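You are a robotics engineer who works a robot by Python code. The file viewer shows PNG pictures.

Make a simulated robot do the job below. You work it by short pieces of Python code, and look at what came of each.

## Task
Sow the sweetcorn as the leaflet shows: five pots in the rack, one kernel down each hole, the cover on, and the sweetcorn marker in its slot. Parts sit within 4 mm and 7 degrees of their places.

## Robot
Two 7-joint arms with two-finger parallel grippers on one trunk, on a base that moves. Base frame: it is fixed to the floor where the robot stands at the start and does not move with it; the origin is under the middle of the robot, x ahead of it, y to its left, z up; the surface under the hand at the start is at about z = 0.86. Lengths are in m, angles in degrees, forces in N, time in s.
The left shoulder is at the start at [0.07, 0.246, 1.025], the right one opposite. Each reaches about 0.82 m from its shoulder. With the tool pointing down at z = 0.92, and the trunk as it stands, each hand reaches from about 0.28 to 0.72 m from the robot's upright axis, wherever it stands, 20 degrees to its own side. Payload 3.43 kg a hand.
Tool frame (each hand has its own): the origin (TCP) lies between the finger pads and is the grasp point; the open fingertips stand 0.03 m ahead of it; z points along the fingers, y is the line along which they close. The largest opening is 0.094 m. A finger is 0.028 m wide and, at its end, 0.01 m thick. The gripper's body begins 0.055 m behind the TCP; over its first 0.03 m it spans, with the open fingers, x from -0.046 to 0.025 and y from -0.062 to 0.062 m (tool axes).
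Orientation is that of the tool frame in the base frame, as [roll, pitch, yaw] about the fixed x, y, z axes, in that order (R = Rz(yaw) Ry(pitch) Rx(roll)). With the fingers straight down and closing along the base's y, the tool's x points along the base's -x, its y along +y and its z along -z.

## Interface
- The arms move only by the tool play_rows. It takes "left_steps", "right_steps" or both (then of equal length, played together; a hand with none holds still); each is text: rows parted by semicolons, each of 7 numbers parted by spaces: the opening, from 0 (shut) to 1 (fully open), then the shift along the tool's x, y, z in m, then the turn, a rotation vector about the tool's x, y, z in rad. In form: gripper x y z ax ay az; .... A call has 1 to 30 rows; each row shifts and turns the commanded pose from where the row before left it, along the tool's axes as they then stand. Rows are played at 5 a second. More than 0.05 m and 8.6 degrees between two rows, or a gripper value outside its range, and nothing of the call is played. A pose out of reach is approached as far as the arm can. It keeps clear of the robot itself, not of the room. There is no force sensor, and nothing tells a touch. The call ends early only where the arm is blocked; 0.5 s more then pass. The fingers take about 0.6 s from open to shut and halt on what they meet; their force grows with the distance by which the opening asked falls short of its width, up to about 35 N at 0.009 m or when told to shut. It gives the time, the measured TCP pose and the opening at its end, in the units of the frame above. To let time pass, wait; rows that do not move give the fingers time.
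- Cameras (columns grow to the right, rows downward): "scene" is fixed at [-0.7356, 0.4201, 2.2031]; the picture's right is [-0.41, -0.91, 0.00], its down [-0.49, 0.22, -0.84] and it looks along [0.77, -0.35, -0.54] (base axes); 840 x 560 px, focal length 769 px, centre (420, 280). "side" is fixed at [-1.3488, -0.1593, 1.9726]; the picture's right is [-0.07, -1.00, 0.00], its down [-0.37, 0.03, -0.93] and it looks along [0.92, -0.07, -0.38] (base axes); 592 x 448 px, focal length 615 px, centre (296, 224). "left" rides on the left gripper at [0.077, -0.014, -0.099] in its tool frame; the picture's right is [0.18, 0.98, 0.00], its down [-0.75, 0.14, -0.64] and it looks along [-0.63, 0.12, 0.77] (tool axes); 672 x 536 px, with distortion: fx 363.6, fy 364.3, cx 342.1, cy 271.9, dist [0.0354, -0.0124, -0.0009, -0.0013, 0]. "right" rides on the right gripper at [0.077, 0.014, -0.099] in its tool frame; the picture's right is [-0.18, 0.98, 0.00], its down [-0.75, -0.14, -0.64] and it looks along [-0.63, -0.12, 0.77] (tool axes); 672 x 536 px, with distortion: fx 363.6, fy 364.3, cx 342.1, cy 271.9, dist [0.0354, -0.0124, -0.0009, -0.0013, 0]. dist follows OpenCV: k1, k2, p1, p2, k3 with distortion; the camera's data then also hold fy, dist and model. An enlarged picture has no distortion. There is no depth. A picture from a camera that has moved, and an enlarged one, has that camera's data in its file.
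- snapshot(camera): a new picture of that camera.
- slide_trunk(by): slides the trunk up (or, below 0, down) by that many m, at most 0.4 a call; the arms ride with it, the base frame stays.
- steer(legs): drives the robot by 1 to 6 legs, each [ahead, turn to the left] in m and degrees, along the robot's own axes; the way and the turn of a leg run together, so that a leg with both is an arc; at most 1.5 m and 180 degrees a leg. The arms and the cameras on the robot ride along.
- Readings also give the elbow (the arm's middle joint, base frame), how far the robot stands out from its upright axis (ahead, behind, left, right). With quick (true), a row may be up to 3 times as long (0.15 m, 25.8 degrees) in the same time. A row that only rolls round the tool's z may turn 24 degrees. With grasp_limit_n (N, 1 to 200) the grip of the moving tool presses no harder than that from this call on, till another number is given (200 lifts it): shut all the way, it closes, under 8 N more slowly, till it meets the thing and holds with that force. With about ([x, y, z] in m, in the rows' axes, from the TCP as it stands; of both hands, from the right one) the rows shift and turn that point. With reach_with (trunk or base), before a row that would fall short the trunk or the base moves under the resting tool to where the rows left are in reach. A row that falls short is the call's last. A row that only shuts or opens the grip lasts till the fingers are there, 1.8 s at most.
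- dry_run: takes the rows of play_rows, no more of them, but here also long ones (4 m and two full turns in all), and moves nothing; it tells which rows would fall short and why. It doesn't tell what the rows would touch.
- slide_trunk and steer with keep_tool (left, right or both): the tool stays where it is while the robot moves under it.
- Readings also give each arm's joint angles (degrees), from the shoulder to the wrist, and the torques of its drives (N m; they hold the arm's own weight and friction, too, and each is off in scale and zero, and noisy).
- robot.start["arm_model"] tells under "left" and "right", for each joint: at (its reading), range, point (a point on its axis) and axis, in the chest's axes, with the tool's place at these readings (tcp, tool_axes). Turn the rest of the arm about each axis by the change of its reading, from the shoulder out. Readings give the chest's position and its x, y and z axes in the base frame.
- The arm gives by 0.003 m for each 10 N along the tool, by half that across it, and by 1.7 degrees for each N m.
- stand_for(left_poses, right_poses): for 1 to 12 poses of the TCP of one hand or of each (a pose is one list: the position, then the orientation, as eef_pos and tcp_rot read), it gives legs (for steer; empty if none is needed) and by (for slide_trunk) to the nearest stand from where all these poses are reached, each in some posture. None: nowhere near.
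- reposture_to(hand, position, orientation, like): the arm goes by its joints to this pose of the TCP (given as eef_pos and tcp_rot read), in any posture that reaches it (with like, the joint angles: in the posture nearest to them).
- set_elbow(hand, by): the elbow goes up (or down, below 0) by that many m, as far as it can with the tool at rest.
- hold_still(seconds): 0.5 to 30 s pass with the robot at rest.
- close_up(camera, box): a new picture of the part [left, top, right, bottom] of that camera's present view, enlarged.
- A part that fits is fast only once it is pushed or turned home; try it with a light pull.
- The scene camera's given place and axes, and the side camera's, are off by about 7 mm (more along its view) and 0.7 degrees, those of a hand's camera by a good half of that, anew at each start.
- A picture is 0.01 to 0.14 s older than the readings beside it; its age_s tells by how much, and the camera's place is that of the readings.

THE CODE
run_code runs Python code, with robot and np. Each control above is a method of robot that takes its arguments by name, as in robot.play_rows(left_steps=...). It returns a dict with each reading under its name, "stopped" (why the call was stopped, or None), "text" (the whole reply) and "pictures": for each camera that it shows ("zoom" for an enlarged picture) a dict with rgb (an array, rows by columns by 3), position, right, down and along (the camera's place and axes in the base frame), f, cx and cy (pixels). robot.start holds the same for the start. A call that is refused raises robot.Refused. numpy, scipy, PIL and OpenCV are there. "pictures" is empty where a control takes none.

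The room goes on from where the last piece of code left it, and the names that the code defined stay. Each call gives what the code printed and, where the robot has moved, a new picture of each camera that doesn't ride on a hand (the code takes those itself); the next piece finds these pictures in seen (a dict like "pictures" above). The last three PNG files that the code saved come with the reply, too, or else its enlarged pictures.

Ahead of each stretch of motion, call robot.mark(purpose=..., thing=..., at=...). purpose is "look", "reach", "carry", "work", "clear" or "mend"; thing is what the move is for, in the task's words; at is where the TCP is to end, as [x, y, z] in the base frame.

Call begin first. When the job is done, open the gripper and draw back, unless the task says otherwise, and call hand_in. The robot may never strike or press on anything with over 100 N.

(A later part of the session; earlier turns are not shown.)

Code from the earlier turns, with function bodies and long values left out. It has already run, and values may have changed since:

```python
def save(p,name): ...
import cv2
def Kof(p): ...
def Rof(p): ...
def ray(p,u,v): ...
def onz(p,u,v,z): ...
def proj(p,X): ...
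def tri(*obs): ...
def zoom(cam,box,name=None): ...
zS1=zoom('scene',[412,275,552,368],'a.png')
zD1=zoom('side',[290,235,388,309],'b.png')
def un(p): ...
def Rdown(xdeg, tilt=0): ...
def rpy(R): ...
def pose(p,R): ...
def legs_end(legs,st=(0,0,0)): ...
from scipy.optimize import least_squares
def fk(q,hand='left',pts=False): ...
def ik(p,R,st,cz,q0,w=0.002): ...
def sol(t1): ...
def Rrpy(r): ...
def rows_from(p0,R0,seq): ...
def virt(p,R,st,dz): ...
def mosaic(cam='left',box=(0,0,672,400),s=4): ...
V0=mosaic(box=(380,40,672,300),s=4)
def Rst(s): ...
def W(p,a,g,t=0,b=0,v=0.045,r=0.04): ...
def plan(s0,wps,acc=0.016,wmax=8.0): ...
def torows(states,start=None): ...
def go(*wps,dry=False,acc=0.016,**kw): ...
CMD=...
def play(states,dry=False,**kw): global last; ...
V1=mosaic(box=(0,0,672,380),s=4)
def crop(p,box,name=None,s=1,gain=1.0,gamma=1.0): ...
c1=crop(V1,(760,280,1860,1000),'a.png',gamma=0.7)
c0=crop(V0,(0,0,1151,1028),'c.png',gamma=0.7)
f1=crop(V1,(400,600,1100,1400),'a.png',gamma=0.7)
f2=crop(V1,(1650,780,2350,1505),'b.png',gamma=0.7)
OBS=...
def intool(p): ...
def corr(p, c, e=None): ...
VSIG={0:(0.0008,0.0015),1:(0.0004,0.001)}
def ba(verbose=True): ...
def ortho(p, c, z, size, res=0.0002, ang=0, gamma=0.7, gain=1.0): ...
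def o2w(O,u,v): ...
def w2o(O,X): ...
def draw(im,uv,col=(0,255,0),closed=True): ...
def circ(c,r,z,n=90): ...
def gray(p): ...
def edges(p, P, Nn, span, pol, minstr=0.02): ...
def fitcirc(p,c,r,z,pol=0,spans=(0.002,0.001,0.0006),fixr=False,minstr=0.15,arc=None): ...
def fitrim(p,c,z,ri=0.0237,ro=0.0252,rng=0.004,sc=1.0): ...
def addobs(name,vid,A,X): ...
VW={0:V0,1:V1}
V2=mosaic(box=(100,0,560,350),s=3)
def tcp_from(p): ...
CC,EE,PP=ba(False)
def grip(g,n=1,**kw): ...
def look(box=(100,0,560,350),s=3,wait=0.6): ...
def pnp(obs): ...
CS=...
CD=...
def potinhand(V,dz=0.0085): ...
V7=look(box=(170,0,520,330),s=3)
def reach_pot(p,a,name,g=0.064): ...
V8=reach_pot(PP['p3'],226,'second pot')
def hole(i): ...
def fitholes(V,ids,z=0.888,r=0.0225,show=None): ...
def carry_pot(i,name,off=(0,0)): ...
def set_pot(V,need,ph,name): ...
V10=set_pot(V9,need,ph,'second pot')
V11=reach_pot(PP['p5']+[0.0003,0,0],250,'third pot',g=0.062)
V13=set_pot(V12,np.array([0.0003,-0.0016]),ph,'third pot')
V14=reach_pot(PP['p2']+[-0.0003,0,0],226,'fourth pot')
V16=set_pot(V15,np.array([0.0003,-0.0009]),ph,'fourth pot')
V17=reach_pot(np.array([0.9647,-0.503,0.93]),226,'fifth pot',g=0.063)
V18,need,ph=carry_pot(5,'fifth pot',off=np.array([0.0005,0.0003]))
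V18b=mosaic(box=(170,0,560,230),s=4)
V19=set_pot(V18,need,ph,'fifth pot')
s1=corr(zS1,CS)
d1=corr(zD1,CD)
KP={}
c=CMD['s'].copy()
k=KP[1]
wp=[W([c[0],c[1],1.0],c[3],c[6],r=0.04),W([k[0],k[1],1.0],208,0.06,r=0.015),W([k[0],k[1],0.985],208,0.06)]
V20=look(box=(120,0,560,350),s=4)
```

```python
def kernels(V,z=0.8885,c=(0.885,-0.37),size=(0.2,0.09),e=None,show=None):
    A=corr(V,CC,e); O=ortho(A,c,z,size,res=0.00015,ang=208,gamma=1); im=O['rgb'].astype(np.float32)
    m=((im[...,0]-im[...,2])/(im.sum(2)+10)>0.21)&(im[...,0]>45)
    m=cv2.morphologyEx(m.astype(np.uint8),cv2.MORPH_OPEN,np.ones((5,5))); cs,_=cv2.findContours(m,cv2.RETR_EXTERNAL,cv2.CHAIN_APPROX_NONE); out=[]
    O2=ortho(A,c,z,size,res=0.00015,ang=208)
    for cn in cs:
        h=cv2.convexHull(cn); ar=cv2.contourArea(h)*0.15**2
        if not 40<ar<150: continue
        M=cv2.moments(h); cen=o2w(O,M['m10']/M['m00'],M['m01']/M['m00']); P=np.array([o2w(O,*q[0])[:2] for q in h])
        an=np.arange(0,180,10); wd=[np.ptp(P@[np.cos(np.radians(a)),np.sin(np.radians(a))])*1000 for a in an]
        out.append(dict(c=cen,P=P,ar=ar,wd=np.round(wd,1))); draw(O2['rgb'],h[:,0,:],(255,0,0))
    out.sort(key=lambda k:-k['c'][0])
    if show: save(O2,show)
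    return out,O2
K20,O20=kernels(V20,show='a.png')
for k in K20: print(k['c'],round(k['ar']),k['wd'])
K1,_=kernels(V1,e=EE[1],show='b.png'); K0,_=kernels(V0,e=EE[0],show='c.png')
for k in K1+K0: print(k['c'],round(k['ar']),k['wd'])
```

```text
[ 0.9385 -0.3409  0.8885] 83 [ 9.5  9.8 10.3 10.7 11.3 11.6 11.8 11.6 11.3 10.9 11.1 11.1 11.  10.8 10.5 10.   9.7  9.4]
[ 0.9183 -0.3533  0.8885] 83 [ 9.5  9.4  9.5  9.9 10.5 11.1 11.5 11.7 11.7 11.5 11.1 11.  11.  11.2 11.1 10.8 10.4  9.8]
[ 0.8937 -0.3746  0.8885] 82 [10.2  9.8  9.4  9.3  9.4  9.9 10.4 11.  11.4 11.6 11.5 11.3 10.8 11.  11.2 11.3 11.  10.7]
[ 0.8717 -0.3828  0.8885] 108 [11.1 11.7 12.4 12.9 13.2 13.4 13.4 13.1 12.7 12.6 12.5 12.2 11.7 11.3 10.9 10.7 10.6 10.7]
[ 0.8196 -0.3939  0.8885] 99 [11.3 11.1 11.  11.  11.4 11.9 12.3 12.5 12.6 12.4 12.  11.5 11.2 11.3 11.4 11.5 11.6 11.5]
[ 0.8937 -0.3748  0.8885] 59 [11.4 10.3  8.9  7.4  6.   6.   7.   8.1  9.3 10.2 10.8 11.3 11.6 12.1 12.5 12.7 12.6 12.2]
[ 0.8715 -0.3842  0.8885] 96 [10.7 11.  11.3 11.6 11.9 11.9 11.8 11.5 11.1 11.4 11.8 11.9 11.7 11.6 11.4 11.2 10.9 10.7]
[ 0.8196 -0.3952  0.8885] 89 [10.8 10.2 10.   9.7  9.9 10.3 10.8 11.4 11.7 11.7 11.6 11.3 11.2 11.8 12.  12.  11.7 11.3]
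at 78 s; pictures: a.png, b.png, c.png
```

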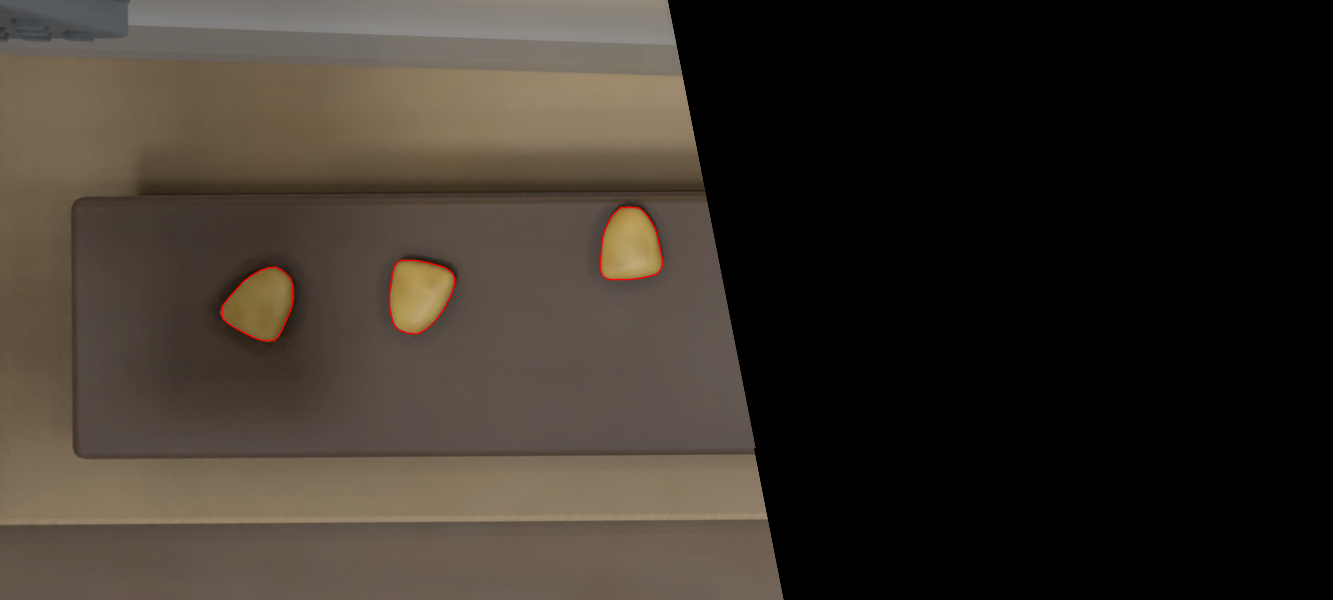

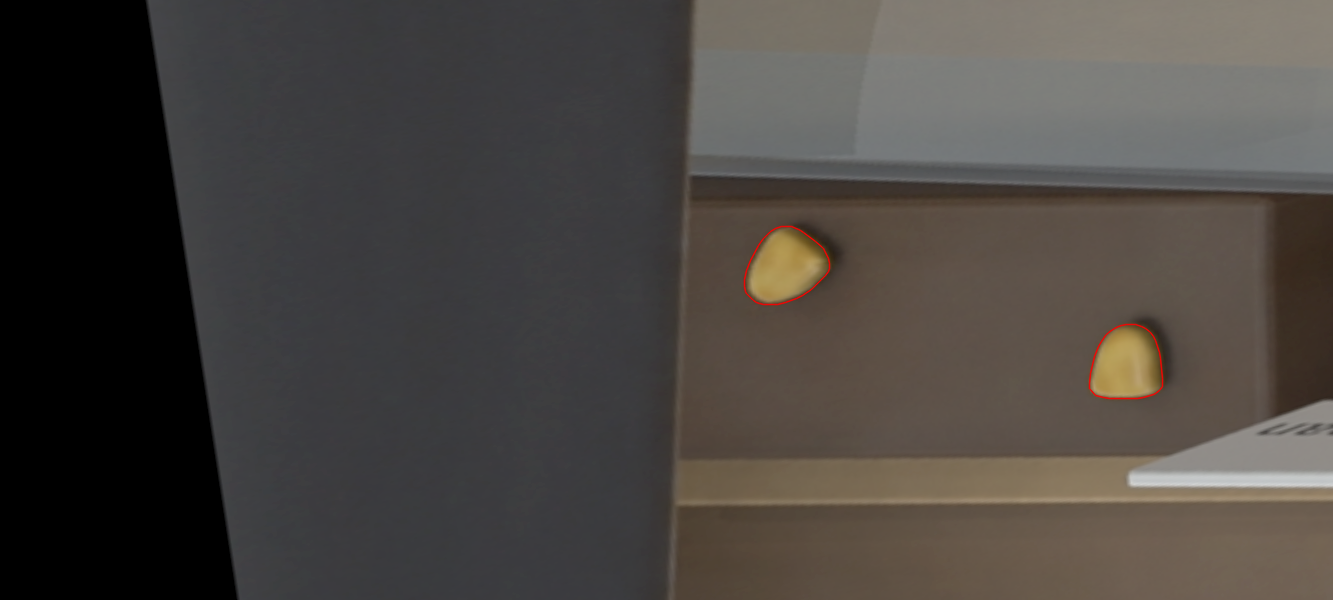

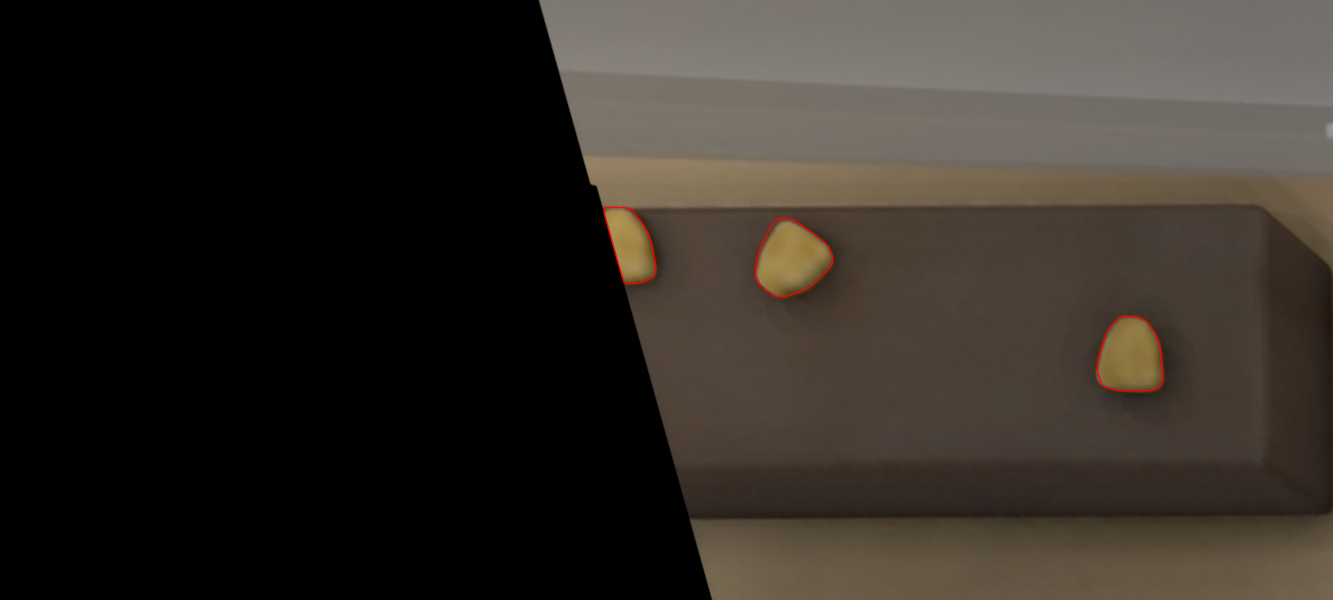

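```python
A20=corr(V20,CC); c20=crop(A20,(0,0,2000,1400),gamma=0.7,s=0.7)
cw=[onz(c20,477,2,0.866),onz(c20,440,330,0.866),onz(corr(c1,CC,EE[1]),723,418,0.866)]; print(cw)
dv=(cw[1]-cw[2])[:2]; print('cover dir',np.degrees(np.arctan2(dv[1],dv[0]))); dv/=np.linalg.norm(dv); nv=np.array([-dv[1],dv[0]])
KP={1:K20[0]['c'],2:K20[1]['c'],3:K20[2]['c'],4:np.array([0.8712,-0.3843,0.8885]),5:np.array([0.8193,-0.3951,0.8885])}
for n in KP: print(n,'to cover wall',(KP[n]-cw[1])[:2]@nv)
KA={1:178,2:204,3:210,4:172,5:210}
def dirv(a): return np.array([np.cos(np.radians(a)),np.sin(np.radians(a))])
t=KP[1][:2]-0.003*dirv(KA[1])
go(W([t[0],t[1],0.972],192,0.022,r=0.008),W([t[0],t[1],0.926],KA[1],0.022,v=0.018),acc=0.012)
V21=look(box=(170,0,560,330),s=4); c21=crop(V21,(0,0,2000,1400),'a.png',gamma=0.7,s=0.7)
K21,O21=kernels(V21,show='b.png')
for k in K21: print(k['c'],round(k['ar']),V21['R'].T@(k['c']-V21['tcp']))
```

```text
[array([ 0.9018, -0.4017,  0.866 ]), array([ 0.9525, -0.3767,  0.866 ]), array([ 0.7058, -0.4947,  0.866 ])]
cover dir 25.57789713222208
1 to cover wall 0.03833400723104586
2 to cover wall 0.03584834037918358
3 to cover wall 0.02729532912490102
4 to cover wall 0.028202688246843438
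5 to cover wall 0.040868290281120455
t 79.9 n 8 pos [0.9403, -0.3417, 0.9242] err mm [-1.2 -0.7 -1.8] deg [ 0.2  -0.01 -0.1 ] open 0.0225 stopped None []
   q [140.1, 103.7, 41.9, 129.4, 41.4, 120.6, -106.3] tau [5.7, -8.34, 7.29, 1.71, 0.24, 0.01, -0.16] elbow [1.0665, -0.033, 1.0746] chest [0.5315, -0.003, 1.1281]
  settled [ 0.9396 -0.3417  0.9246] err [-1.9 -0.7 -1.4] [ 0.15 -0.01 -0.13]
[ 0.9379 -0.3423  0.8885] 82 [ 0.0017 -0.0008  0.0361]
[ 0.9177 -0.3547  0.8885] 83 [ 0.0214 -0.0139  0.0361]
[ 0.8931 -0.3759  0.8885] 83 [ 0.0452 -0.0361  0.036 ]
at 80 s; pictures: scene, side, a.png, b.png
```

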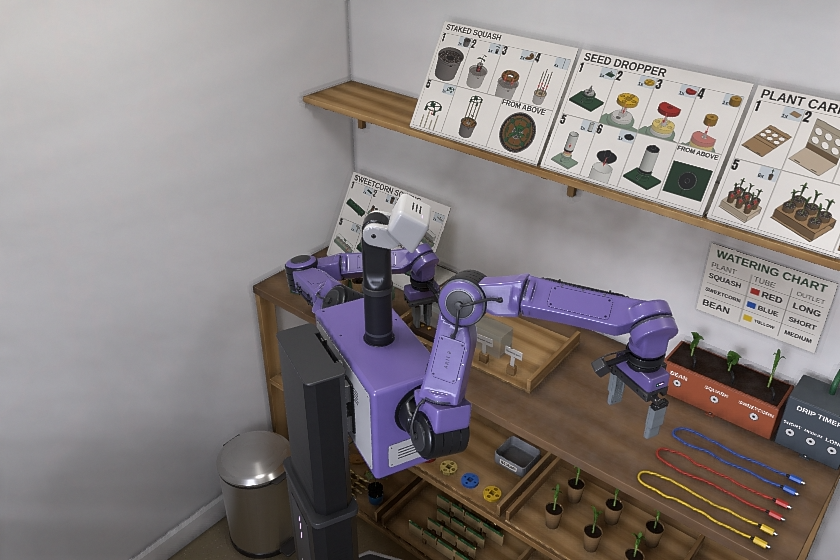

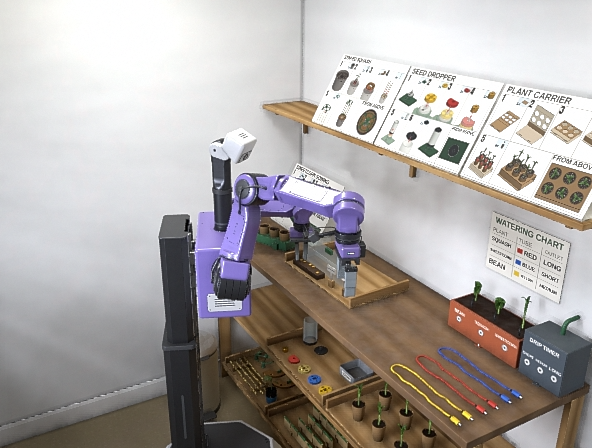

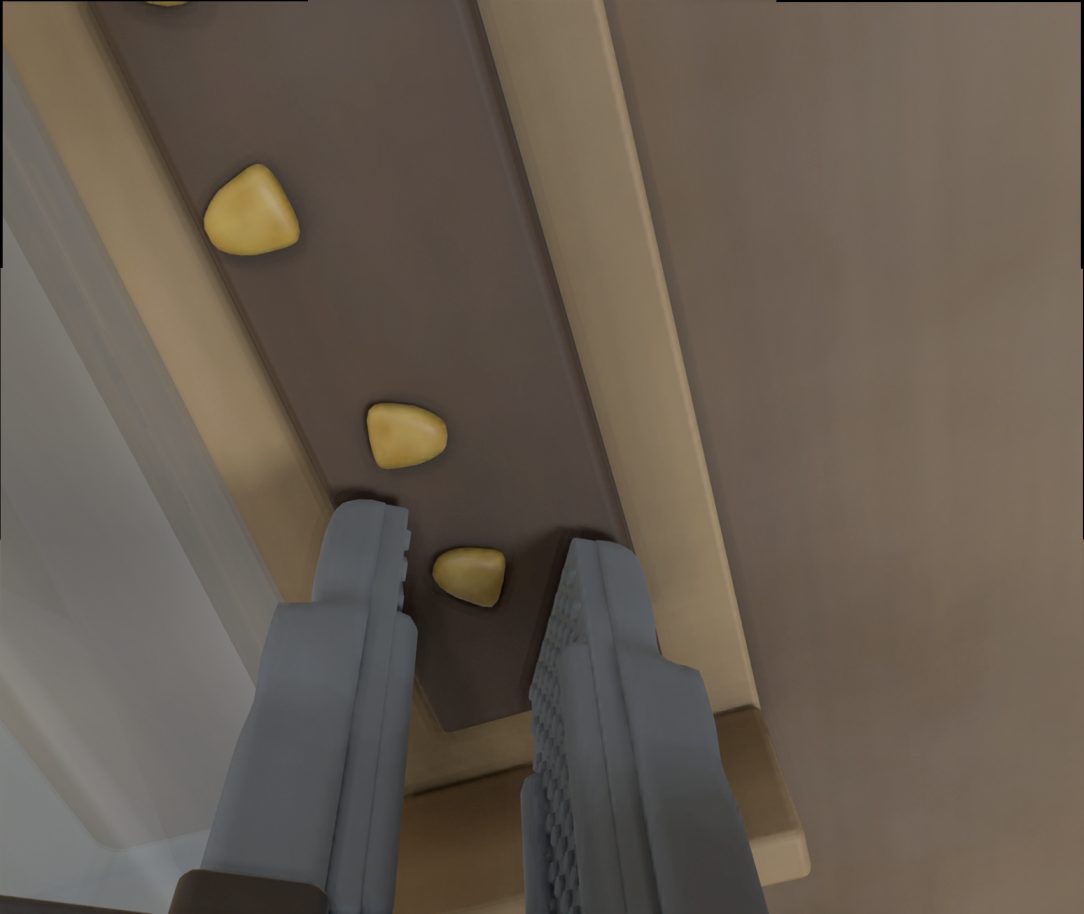

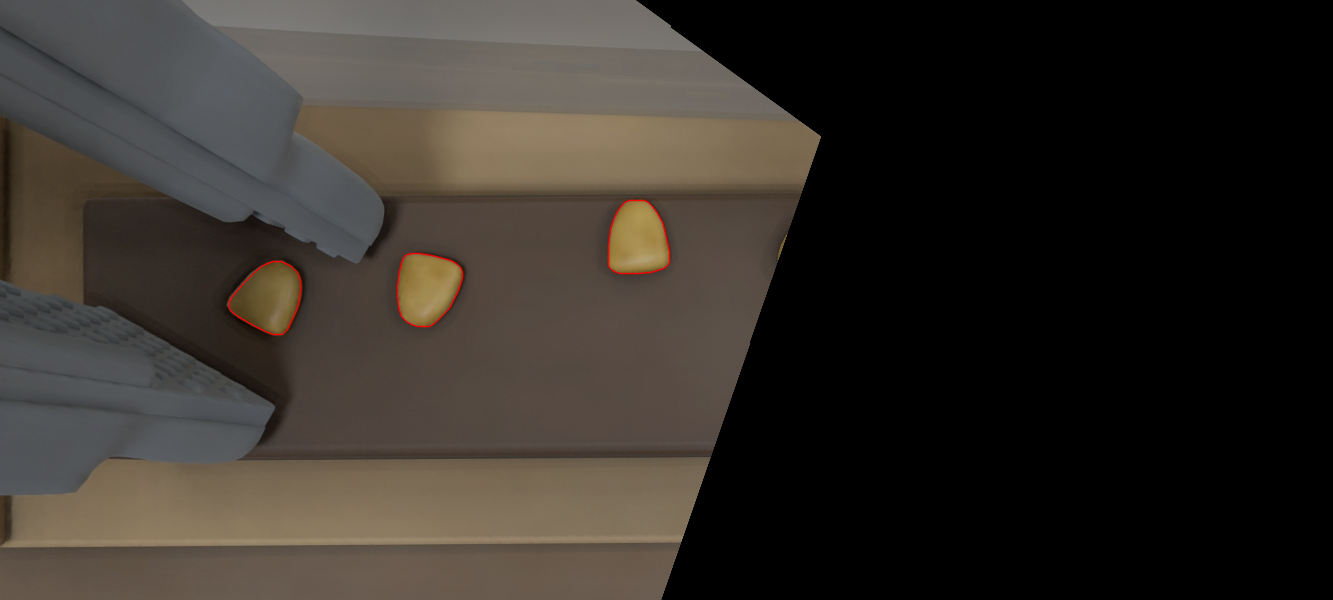

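```python
R_=V21['R']; t=CMD['p']+R_@np.array([-0.0008,-0.0008,0])
go(W([t[0],t[1],0.9176],KA[1],0.022,v=0.006),acc=0.006)
V22=look(box=(230,30,480,300),s=4); crop(V22,(0,0,2000,1400),'a.png',gamma=0.7)
K22,O22=kernels(V22)
for k in K22: print(k['c'],round(k['ar']),V22['R'].T@(k['c']-V22['tcp']))
def span(K): return np.linalg.norm(K[0]['c']-K[2]['c'])
print(span(K20),span(K21),span(K22))
```

```text
t 80.7 n 2 pos [0.9417, -0.343, 0.9201] err mm [-0.6 -1.2  2.5] deg [ 0.1 -0.1 -0.1] open 0.0217 stopped None []
   q [140.0, 103.7, 41.0, 128.9, 41.5, 119.3, -105.9] tau [3.42, -6.95, 5.61, 1.91, 0.28, 0.17, -0.22] elbow [1.0665, -0.033, 1.0746] chest [0.5317, -0.0025, 1.1274]
  settled [ 0.9423 -0.3419  0.9192] err [ 0.  -0.1  1.6] [ 0.05 -0.09 -0.1 ]
[ 0.9389 -0.3417  0.8885] 79 [0.0035 0.     0.0307]
[ 0.9188 -0.354   0.8885] 82 [ 0.0231 -0.013   0.0307]
[ 0.8944 -0.3751  0.8885] 82 [ 0.0467 -0.035   0.0306]
0.05609456864118971 0.05600442187682664 0.0555987877610634
at 81 s; pictures: scene, side, a.png
```

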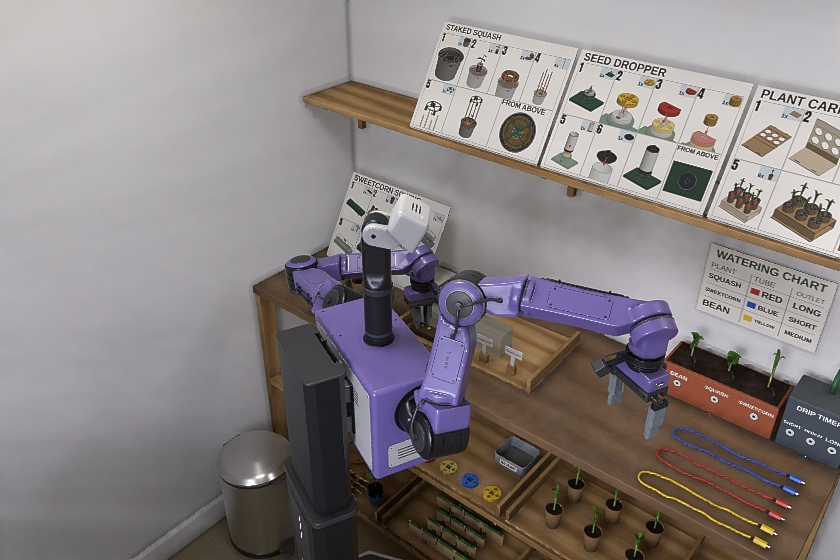

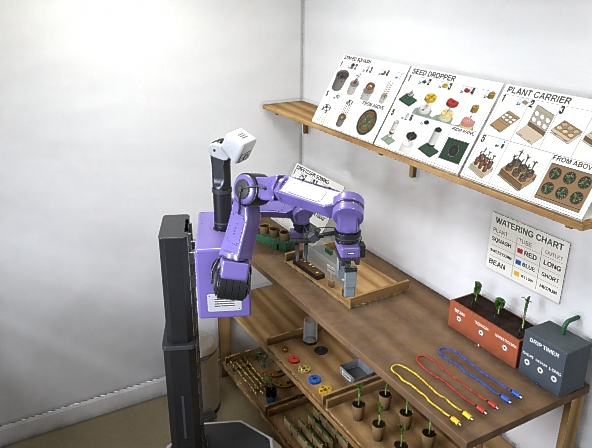

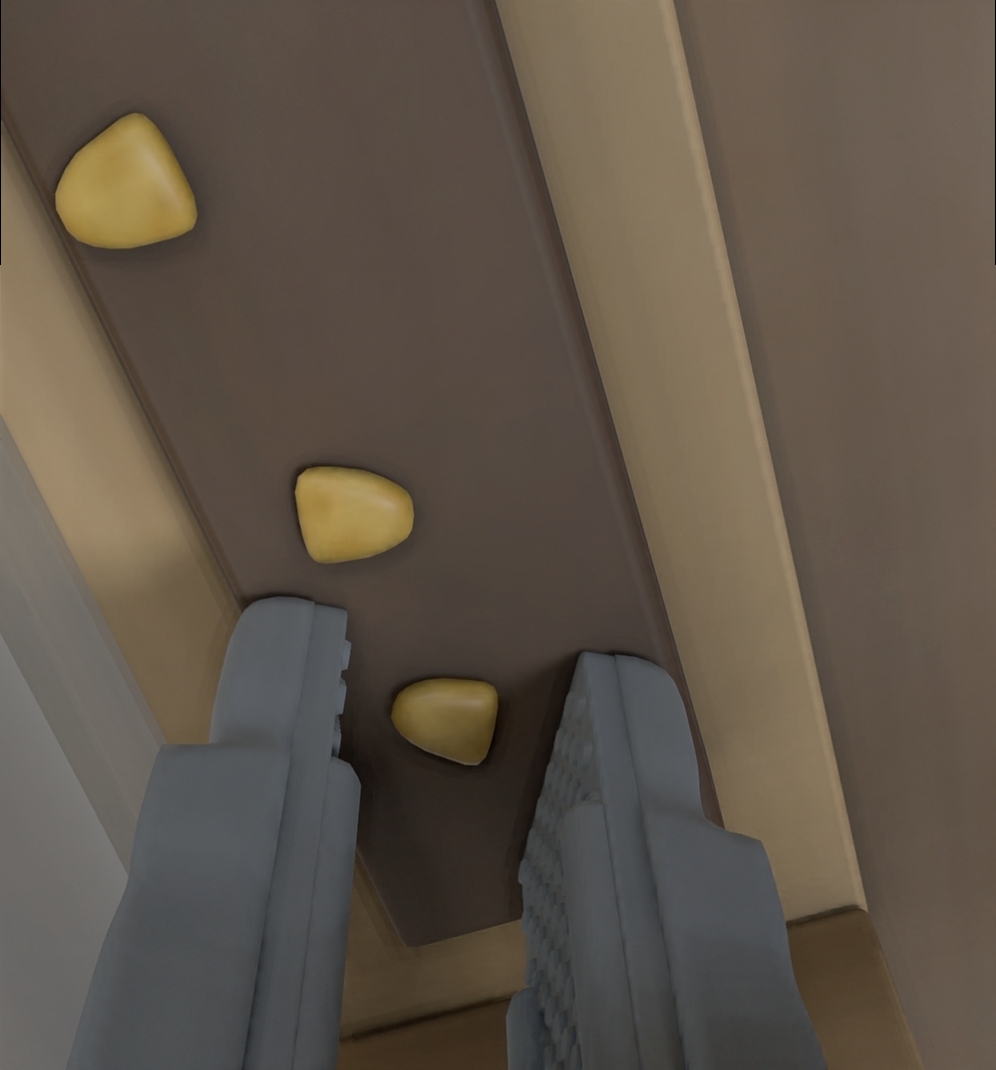

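```python
c20r=crop(V20,(0,0,2000,1400),gamma=0.7,s=0.7); c22=crop(V22,(0,0,2000,1400),gamma=0.7); c2r=crop(V2,(0,0,1400,1100))
FING=[(f1,(473,62),1,-1,0.0939),(f1,(477,303),-1,-1,0.0939),(f2,(165,48),1,1,0.0939),(f2,(74,254),-1,1,0.0939),
      (c22,(347,610),1,-1,0.0217),(c22,(581,653),1,1,0.0217),(c22,(520,878),-1,1,0.0217),
      (c20r,(406,485),1,-1,0.0612),(c20r,(841,562),1,1,0.0612),(c20r,(787,708),-1,1,0.0612),
      (c2r,(491,520),1,-1,0.062),(c2r,(962,604),1,1,0.062),(c2r,(904,764),-1,1,0.062)]
def ba(verbose=True):
    names=list(OBS); vids=sorted({o[0] for n in names for o in OBS[n]})
    X0=np.array([tri(*[x[1:] for x in OBS[n]])[0] for n in names]).ravel(); nv=len(vids)
    def f(x,show=False):
        c=x[:6]; fw=x[6:9]; E={v:x[9+6*i:15+6*i] for i,v in enumerate(vids)}; X=x[9+6*nv:].reshape(-1,3); r=[]; cache={}
        for n,P in zip(names,X):
            for v,p,a,b in OBS[n]:
                if id(p) not in cache: cache[id(p)]=corr(p,c,E[v])
                e=(proj(cache[id(p)],P)[0]-[a,b])*1454/p['f']; r+=list(e/1.5)
                if show and np.abs(e).max()>2.5: print('  res',n,v,e)
        for p,uv,sx,sy,op in FING:
            e=(proj(corr(intool(p),c),[sx*fw[0],sy*(op/2+fw[1]),fw[2]])[0]-uv)*1454/p['f']; r+=list(e/2)
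            if show: print('  fing',e.round(1),end='')
        r+=list(c[:3]/0.004)+list(c[3:]/0.007)+list((fw-[0.0138,0.0005,0.03])/[0.001,0.001,0.0005])
        for v in vids:
            s=VSIG.get(v,(0.0007,0.0015)); r+=list(E[v][:3]/s[0])+list(E[v][3:]/s[1])
        return np.array(r)
    s=least_squares(f,np.r_[np.zeros(6),0.0138,0.0005,0.03,np.zeros(6*nv),X0],x_scale=0.001,loss='soft_l1',f_scale=2)
    x=s.x; sd=np.sqrt(np.diag(np.linalg.inv(s.jac.T@s.jac)))
    E={v:x[9+6*i:15+6*i] for i,v in enumerate(vids)}; P=dict(zip(names,x[9+6*nv:].reshape(-1,3)))
    if verbose:
        f(x,True); print('\ncost',s.cost,'c',x[:3]*1000,np.degrees(x[3:6]),'sd',sd[:3]*1000,np.degrees(sd[3:6]),'fw',x[6:9])
        for v in vids: print('view',v,(E[v][:3]*1000).round(1),np.degrees(E[v][3:]).round(2))
        for i,n in enumerate(names): print(n,P[n],(sd[9+6*nv+3*i:12+6*nv+3*i]*1000).round(1))
    return x[:6],E,P
VSIG={}
VW.update({20:V20,21:V21,22:V22,14:V14,8:V8,11:V11,17:V17})
for vid,K in ((20,K20),(21,K21),(22,K22)):
    for i in range(3): addobs('k%d'%(i+1),vid,corr(VW[vid],CC),K[i]['c'])
OBS['k3'].append((0,c0,1145,222)) if False else None
for vid,n in ((14,'p2'),(8,'p3'),(11,'p5')):
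    A=corr(VW[vid],CC); addobs(n,vid,A,fitrim(A,PP[n],0.93)[0])
CC_old=CC.copy(); CC,EE,PP=ba(); print(CC_old[:3]*1000,np.degrees(CC_old[3:]))
```

```text
fing [-1.5  0.7]  fing [-0.9  0.1]  fing [1.8 0.2]  fing [-2.2  1. ]  fing [1.6 1.7]  fing [ 0.2 -0.6]  fing [ 0.3 -7. ]  fing [ 0. -0.]  fing [ 0.7 -1.1]  fing [-2.2  2.3]  fing [-0.   1.1]  fing [ 2.  -0.6]  fing [-1.1 -2. ]
cost 20.105220815407158 c [ 0.2353 -2.0411 -4.6091] [-0.2358  0.0092 -0.2773] sd [0.3387 0.4728 0.761 ] [0.1269 0.1178 0.0833] fw [0.0139 0.001  0.03  ]
view 0 [ 0.1 -0.2  0.3] [-0.04 -0.05 -0.04]
view 1 [ 0.9  0.4 -0.3] [ 0.01 -0.03  0.03]
view 2 [-0.4 -0.7 -0.5] [-0.04  0.02  0.02]
view 8 [ 0.1 -0.   0.1] [ 0. -0. -0.]
view 11 [-1.   0.8  0.4] [0.03 0.02 0.02]
view 14 [ 0.2 -0.1 -0. ] [-0.   -0.01 -0.01]
view 20 [ 0.  -0.3 -0.1] [-0.02  0.   -0.  ]
view 21 [ 0.6  0.5 -0.2] [ 0.01 -0.02  0.01]
view 22 [-0.7 -0.2  0.3] [-0.    0.01 -0.  ]
mL [ 0.6847 -0.4728  0.9504] [0.5 0.7 1. ]
mR [ 0.6378 -0.4982  0.9493] [0.5 0.7 1. ]
rL [ 0.768  -0.4282  0.9491] [0.7 0.8 1.2]
rR [ 0.7213 -0.4535  0.9505] [0.6 0.7 1.1]
k5 [ 0.8191 -0.396   0.8906] [0.9 0.9 1.5]
k4 [ 0.8711 -0.385   0.8896] [1.1 1.  1.6]
p5 [ 0.6667 -0.536   0.9308] [0.4 0.6 1. ]
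hs [ 0.6496 -0.4844  0.8938] [0.5 0.7 1.3]
hsb [ 0.6495 -0.4847  0.8666] [0.6 0.8 1.5]
hr [ 0.7288 -0.4419  0.8941] [0.7 0.8 1.4]
hrb [ 0.7287 -0.4418  0.8669] [0.7 0.8 1.5]
to [ 0.5769 -0.4919  0.9013] [0.5 0.7 1.2]
ti [ 0.5863 -0.4874  0.9031] [0.5 0.7 1.2]
p2 [ 0.8947 -0.5425  0.9317] [0.9 0.7 1.3]
p4 [ 0.7351 -0.6021  0.931 ] [0.6 0.6 1.4]
p3 [ 0.8289 -0.6245  0.931 ] [0.8 0.6 1.3]
k1 [ 0.9378 -0.3419  0.8893] [1.3 0.6 2.5]
k2 [ 0.9174 -0.3543  0.8893] [1.  0.5 2.5]
k3 [ 0.8926 -0.3756  0.8894] [0.7 0.5 2.5]
[-0.3233 -2.3863 -2.1973] [-0.2617  0.2044 -0.3512]
at 81 s; pictures: none, as the robot has not moved
```

```python
s=CMD['s'].copy(); s[2]=0.9202; s2_=s.copy(); s2_[6]=0
play([s,s2_],grasp_limit_n=6)
V23=look(box=(260,130,430,290),s=5); crop(V23,(0,0,2000,1400),'a.png',gamma=0.7)
```

```text
t 82.0 n 2 pos [0.9417, -0.3431, 0.9201] err mm [-0.6 -1.3 -0.1] deg [ 0.1 -0.1 -0.1] open 0.0097 stopped None []
   q [140.0, 103.8, 41.2, 129.1, 41.4, 119.5, -105.9] tau [5.14, -7.64, 7.32, 1.93, 0.16, 0.06, -0.12] elbow [1.0657, -0.031, 1.0755] chest [0.5308, -0.0031, 1.1274]
  settled [ 0.9424 -0.342   0.9192] err [ 0.1 -0.3 -1. ] [ 0.09 -0.06 -0.09]
at 82 s; pictures: scene, side, a.png
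```

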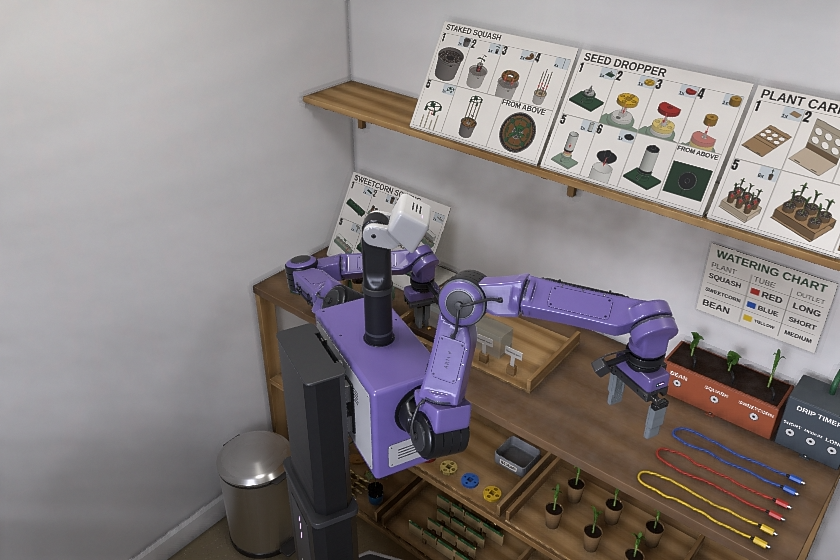

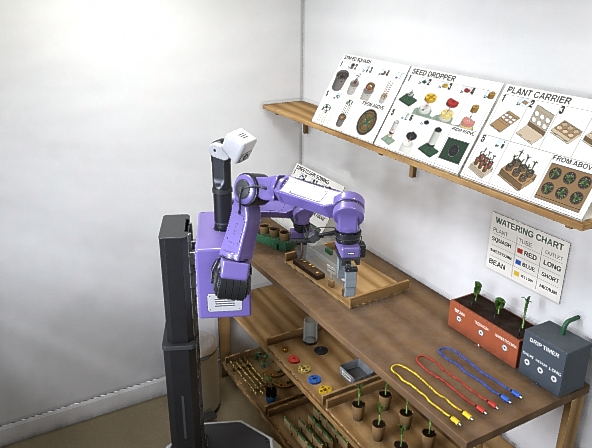

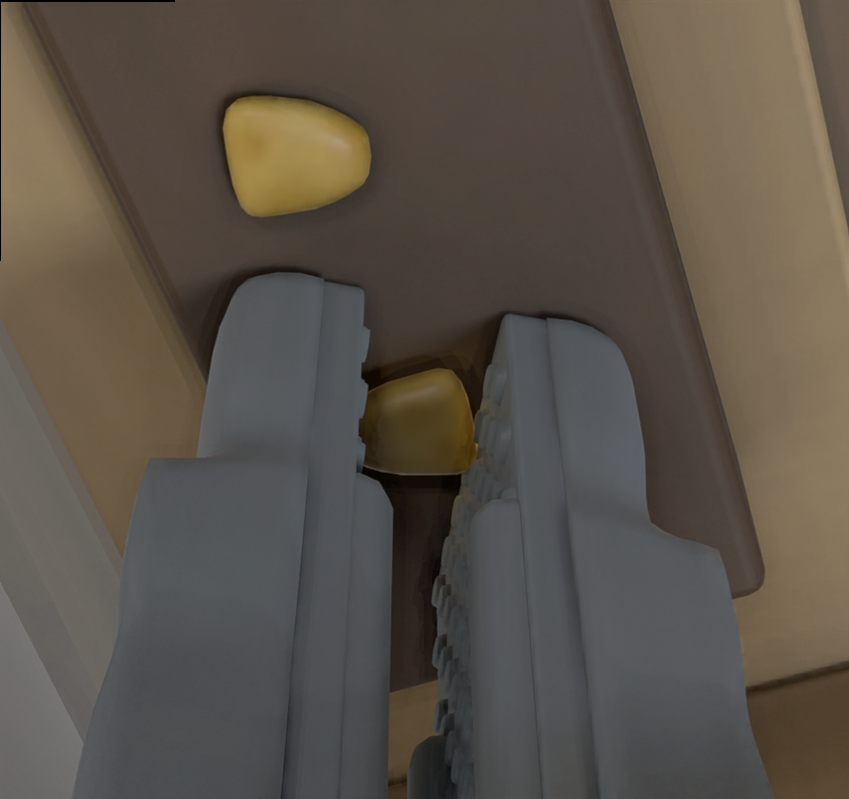

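```python
def kin(V,dz=0.028):
    t=V['tcp']; K,_=kernels(V,z=t[2]-dz,c=t[:2],size=(0.04,0.04)); return [(V['R'].T@(k['c']-t)).round(4) for k in K]
def kin(V,dz=0.028):
    A=corr(V,CC); t=V['tcp']; a=np.degrees(np.arctan2(V['R'][1,0],V['R'][0,0])); c=t+V['R']@[0,0,dz]
    O=ortho(A,c,c[2],(0.03,0.014),res=0.0001,ang=a,gamma=1); im=O['rgb'].astype(np.float32)
    m=cv2.morphologyEx((((im[...,0]-im[...,2])/(im.sum(2)+6)>0.27)&(im[...,1]>0.62*im[...,0])).astype(np.uint8),cv2.MORPH_OPEN,np.ones((5,5)))
    n,lab,stt,cen=cv2.connectedComponentsWithStats(m)
    if n<2: return None
    k=1+stt[1:,4].argmax(); return (V['R'].T@(o2w(O,*cen[k])-t)).round(4),round(stt[k,4]*0.01)
print(kin(V23))
robot.mark(purpose='carry',thing='first kernel',at=[float(hole(1)[0]),float(hole(1)[1]),0.962])
c=CMD['s'].copy(); go(W([c[0],c[1],0.955],c[3],0,v=0.02),acc=0.012)
V24=look(box=(260,130,430,290),s=5); crop(V24,(0,0,2000,1400),'a.png',gamma=0.7); print(kin(V24))
for V in (V7,V10,V13,V16,V19):
    p=potinhand(V,0.01); print(p[0],V['tcp']+V['R']@p[0])
```

```text
(array([0.0041, 0.001 , 0.028 ]), 61)
t 83.3 n 4 pos [0.9404, -0.3419, 0.956] err mm [-1.9 -0.1  1. ] deg [ 0.1 -0.1 -0.1] open 0.0098 stopped None []
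   q [140.7, 102.4, 46.6, 129.1, 42.1, 126.1, -109.1] tau [5.81, -8.43, 7.52, 1.18, 0.24, 0.17, -0.18] elbow [1.0644, -0.0386, 1.0814] chest [0.5308, -0.0031, 1.1274]
  settled [ 0.9422 -0.3425  0.9548] err [-0.1 -0.8 -0.2] [-0.03 -0.12 -0.16]
(array([0.0044, 0.0011, 0.028 ]), 54)
[0.0033 0.0013 0.0106] [ 1.3157 -0.1091  0.9288]
[0.0003 0.     0.0083] [ 1.2746 -0.1514  0.9283]
[ 0.0006 -0.0006  0.01  ] [ 1.2348 -0.1957  0.9278]
[0.002  0.0001 0.0083] [ 1.1936 -0.2403  0.9269]
[0.0023 0.0008 0.0089] [ 1.1496 -0.2837  0.9273]
at 83 s; pictures: scene, side, a.png
```

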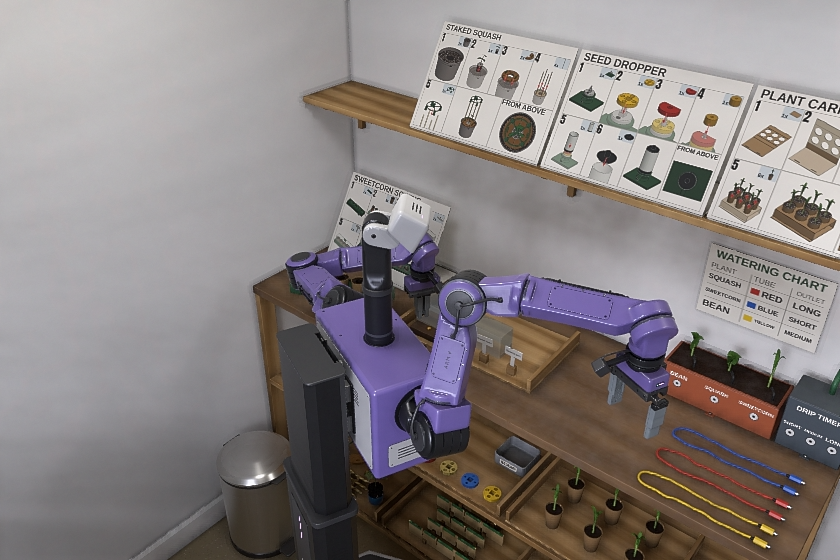

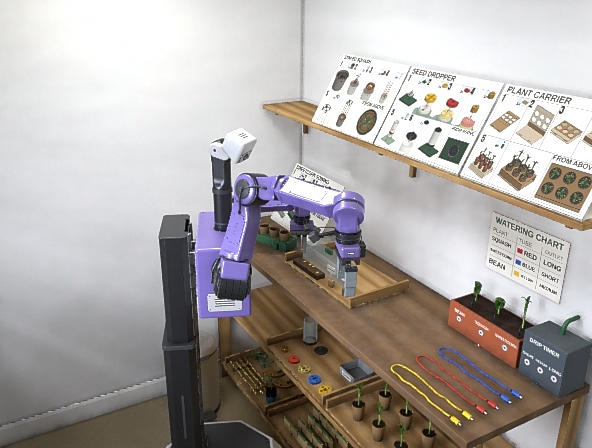

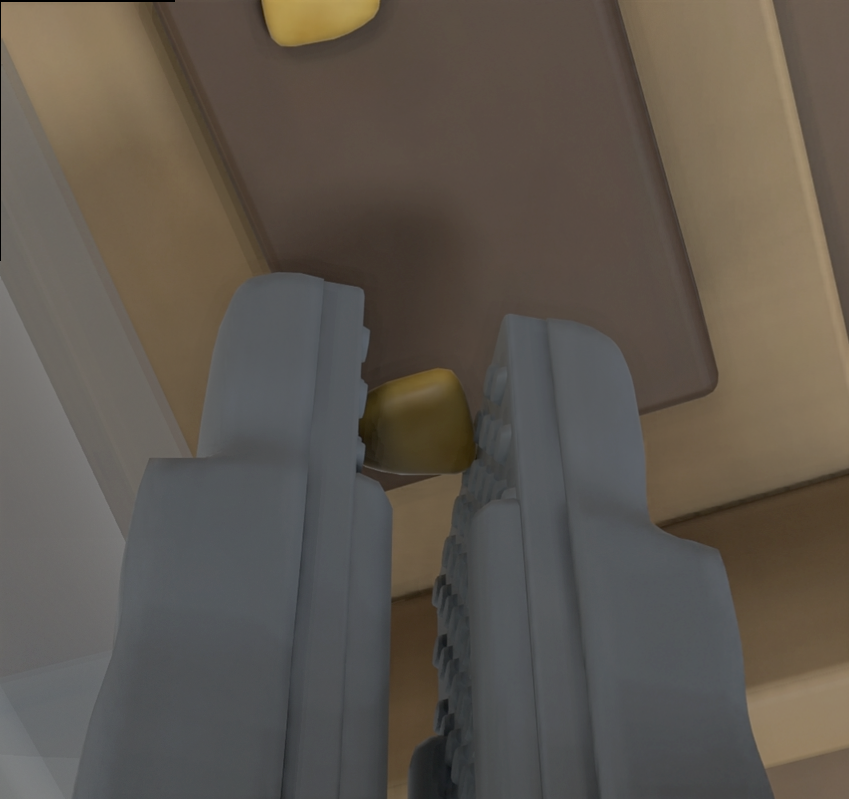

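```python
PR={1:np.array([1.316,-0.108]),2:np.array([1.275,-0.1513]),3:np.array([1.2346,-0.1955]),4:np.array([1.1935,-0.2398]),5:np.array([1.1505,-0.2835])}
def carry_kernel(i,kx,name,a=227,zt=0.9635):
    c=CMD['s'].copy(); t=PR[i]-kx*dirv(a)
    robot.mark(purpose='carry',thing=name,at=[float(t[0]),float(t[1]),zt])
    go(W([c[0],c[1],1.0],c[3],0,r=0.03,v=0.03),W([t[0],t[1],1.0],a,0,r=0.028),W([t[0],t[1],zt],a,0,v=0.012))
    return aim(i)
def aim(i):
    V=look(box=(230,90,460,320),s=4); k=kin(V); x=fitrim(corr(V,CC),PR[i],0.928); ht=V['R'].T@(x[0]-V['tcp'])
    print('kernel',k,'rim',x,'rim in tool mm',(ht*1000).round(1))
    q=crop(V,(0,0,2000,1400),gamma=0.7); A=corr(q,CC); draw(q['rgb'],proj(A,circ(x[0],0.0237,0.928))); 
    kw=V['tcp']+V['R']@k[0]; draw(q['rgb'],proj(A,circ(kw,0.0055,0.924)),(255,0,0)); save(q,'a.png')
    return V,ht-k[0]
V25,off=carry_kernel(1,0.004,'first kernel')
```

```text
t 86.7 n 15 pos [1.3168, -0.1049, 0.965] err mm [-1.9  0.2  1.5] deg [ 0.07 -0.07 -0.1 ] open 0.0098 stopped None []
   q [110.4, 121.0, 90.4, 72.5, 26.8, 130.6, -143.8] tau [-1.4, -5.84, 7.18, 3.19, 0.2, 0.02, -0.12] elbow [1.0374, 0.0682, 1.0828] chest [0.5311, -0.0038, 1.1251]
  settled [ 1.319  -0.1047  0.9655] err [0.3 0.3 2. ] [ 0.15 -0.14 -0.19]
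kernel (array([0.0051, 0.0002, 0.028 ]), 44) rim (array([ 1.3167, -0.1081,  0.928 ]), 1.0, 1.4) rim in tool mm [ 4.2 -0.6 37.5]
at 87 s; pictures: scene, side, a.png
```

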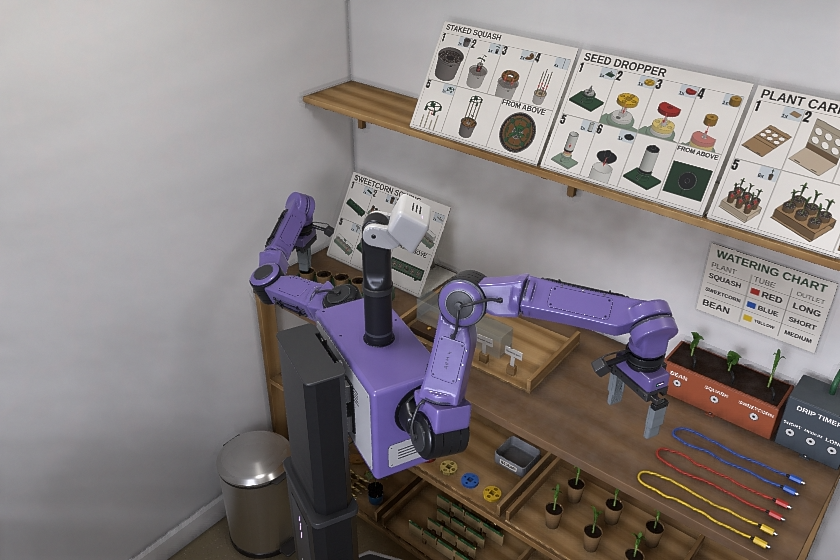

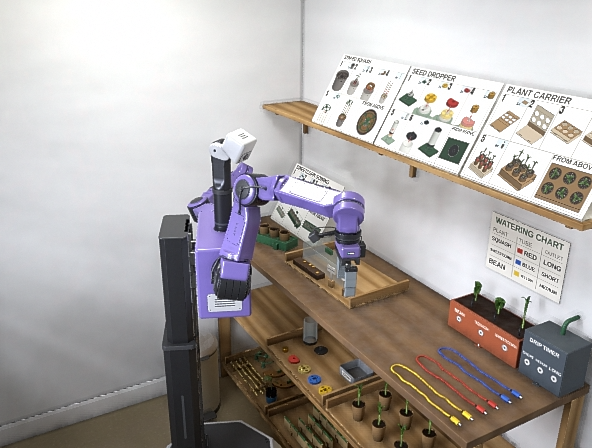

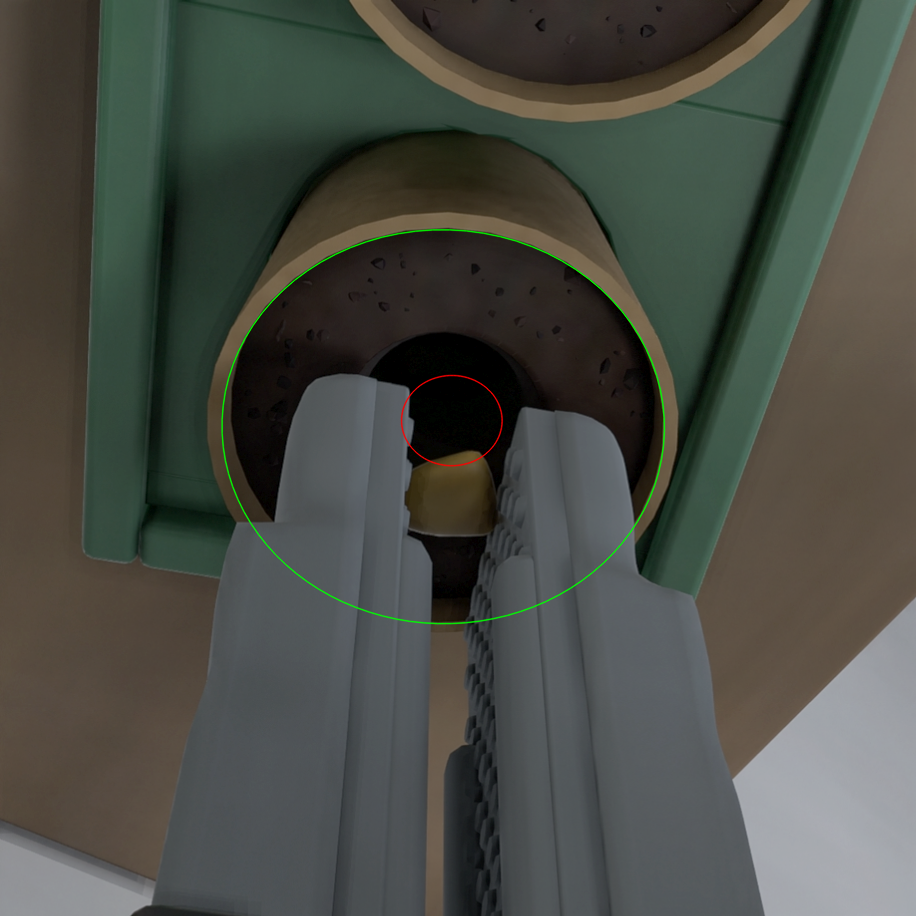

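```python
def drop(V,d,name):
    t=CMD['p']+V['R']@np.array([d[0],d[1],0]); z=CMD['p'][2]-(V['tcp'][2]-0.9625); z=min(z,CMD['p'][2])
    s=CMD['s'].copy(); s[:3]=[t[0],t[1],z]
    if np.linalg.norm(s[:3]-CMD['p'])>0.0012: play([s])
    robot.mark(purpose='clear',thing=name,at=[float(v) for v in CMD['p']])
    grip(0.021)
    V=look(box=(250,0,440,260),s=5); crop(V,(0,0,2000,1400),'a.png',gamma=0.45,s=0.8); return V
V26=drop(V25,(0,-0.0005),'first kernel')
```

```text
t 87.4 n 1 pos [1.3179, -0.1052, 0.9617] err mm [-1.2  0.2  1.2] deg [-0.  -0.  -0.2] open 0.0098 stopped None []
   q [110.9, 121.0, 89.8, 72.3, 26.9, 129.9, -143.5] tau [-1.49, -6.21, 7.26, 3.02, 0.24, 0.0, -0.1] elbow [1.0399, 0.0664, 1.0813] chest [0.5311, -0.0038, 1.1251]
t 88.0 n 1 pos [1.3181, -0.1058, 0.9604] err mm [-1.  -0.4 -0.1] deg [-0.  -0.  -0.2] open 0.0208 stopped None []
   q [111.0, 121.0, 89.6, 72.2, 27.0, 129.8, -143.5] tau [-2.08, -7.12, 7.54, 2.97, 0.16, 0.09, -0.17] elbow [1.0376, 0.067, 1.0812] chest [0.531, -0.0038, 1.1251]
  settled [ 1.3202 -0.1049  0.9612] err [1.1 0.5 0.7] [ 0.23 -0.18 -0.2 ]
at 88 s; pictures: scene, side, a.png
```

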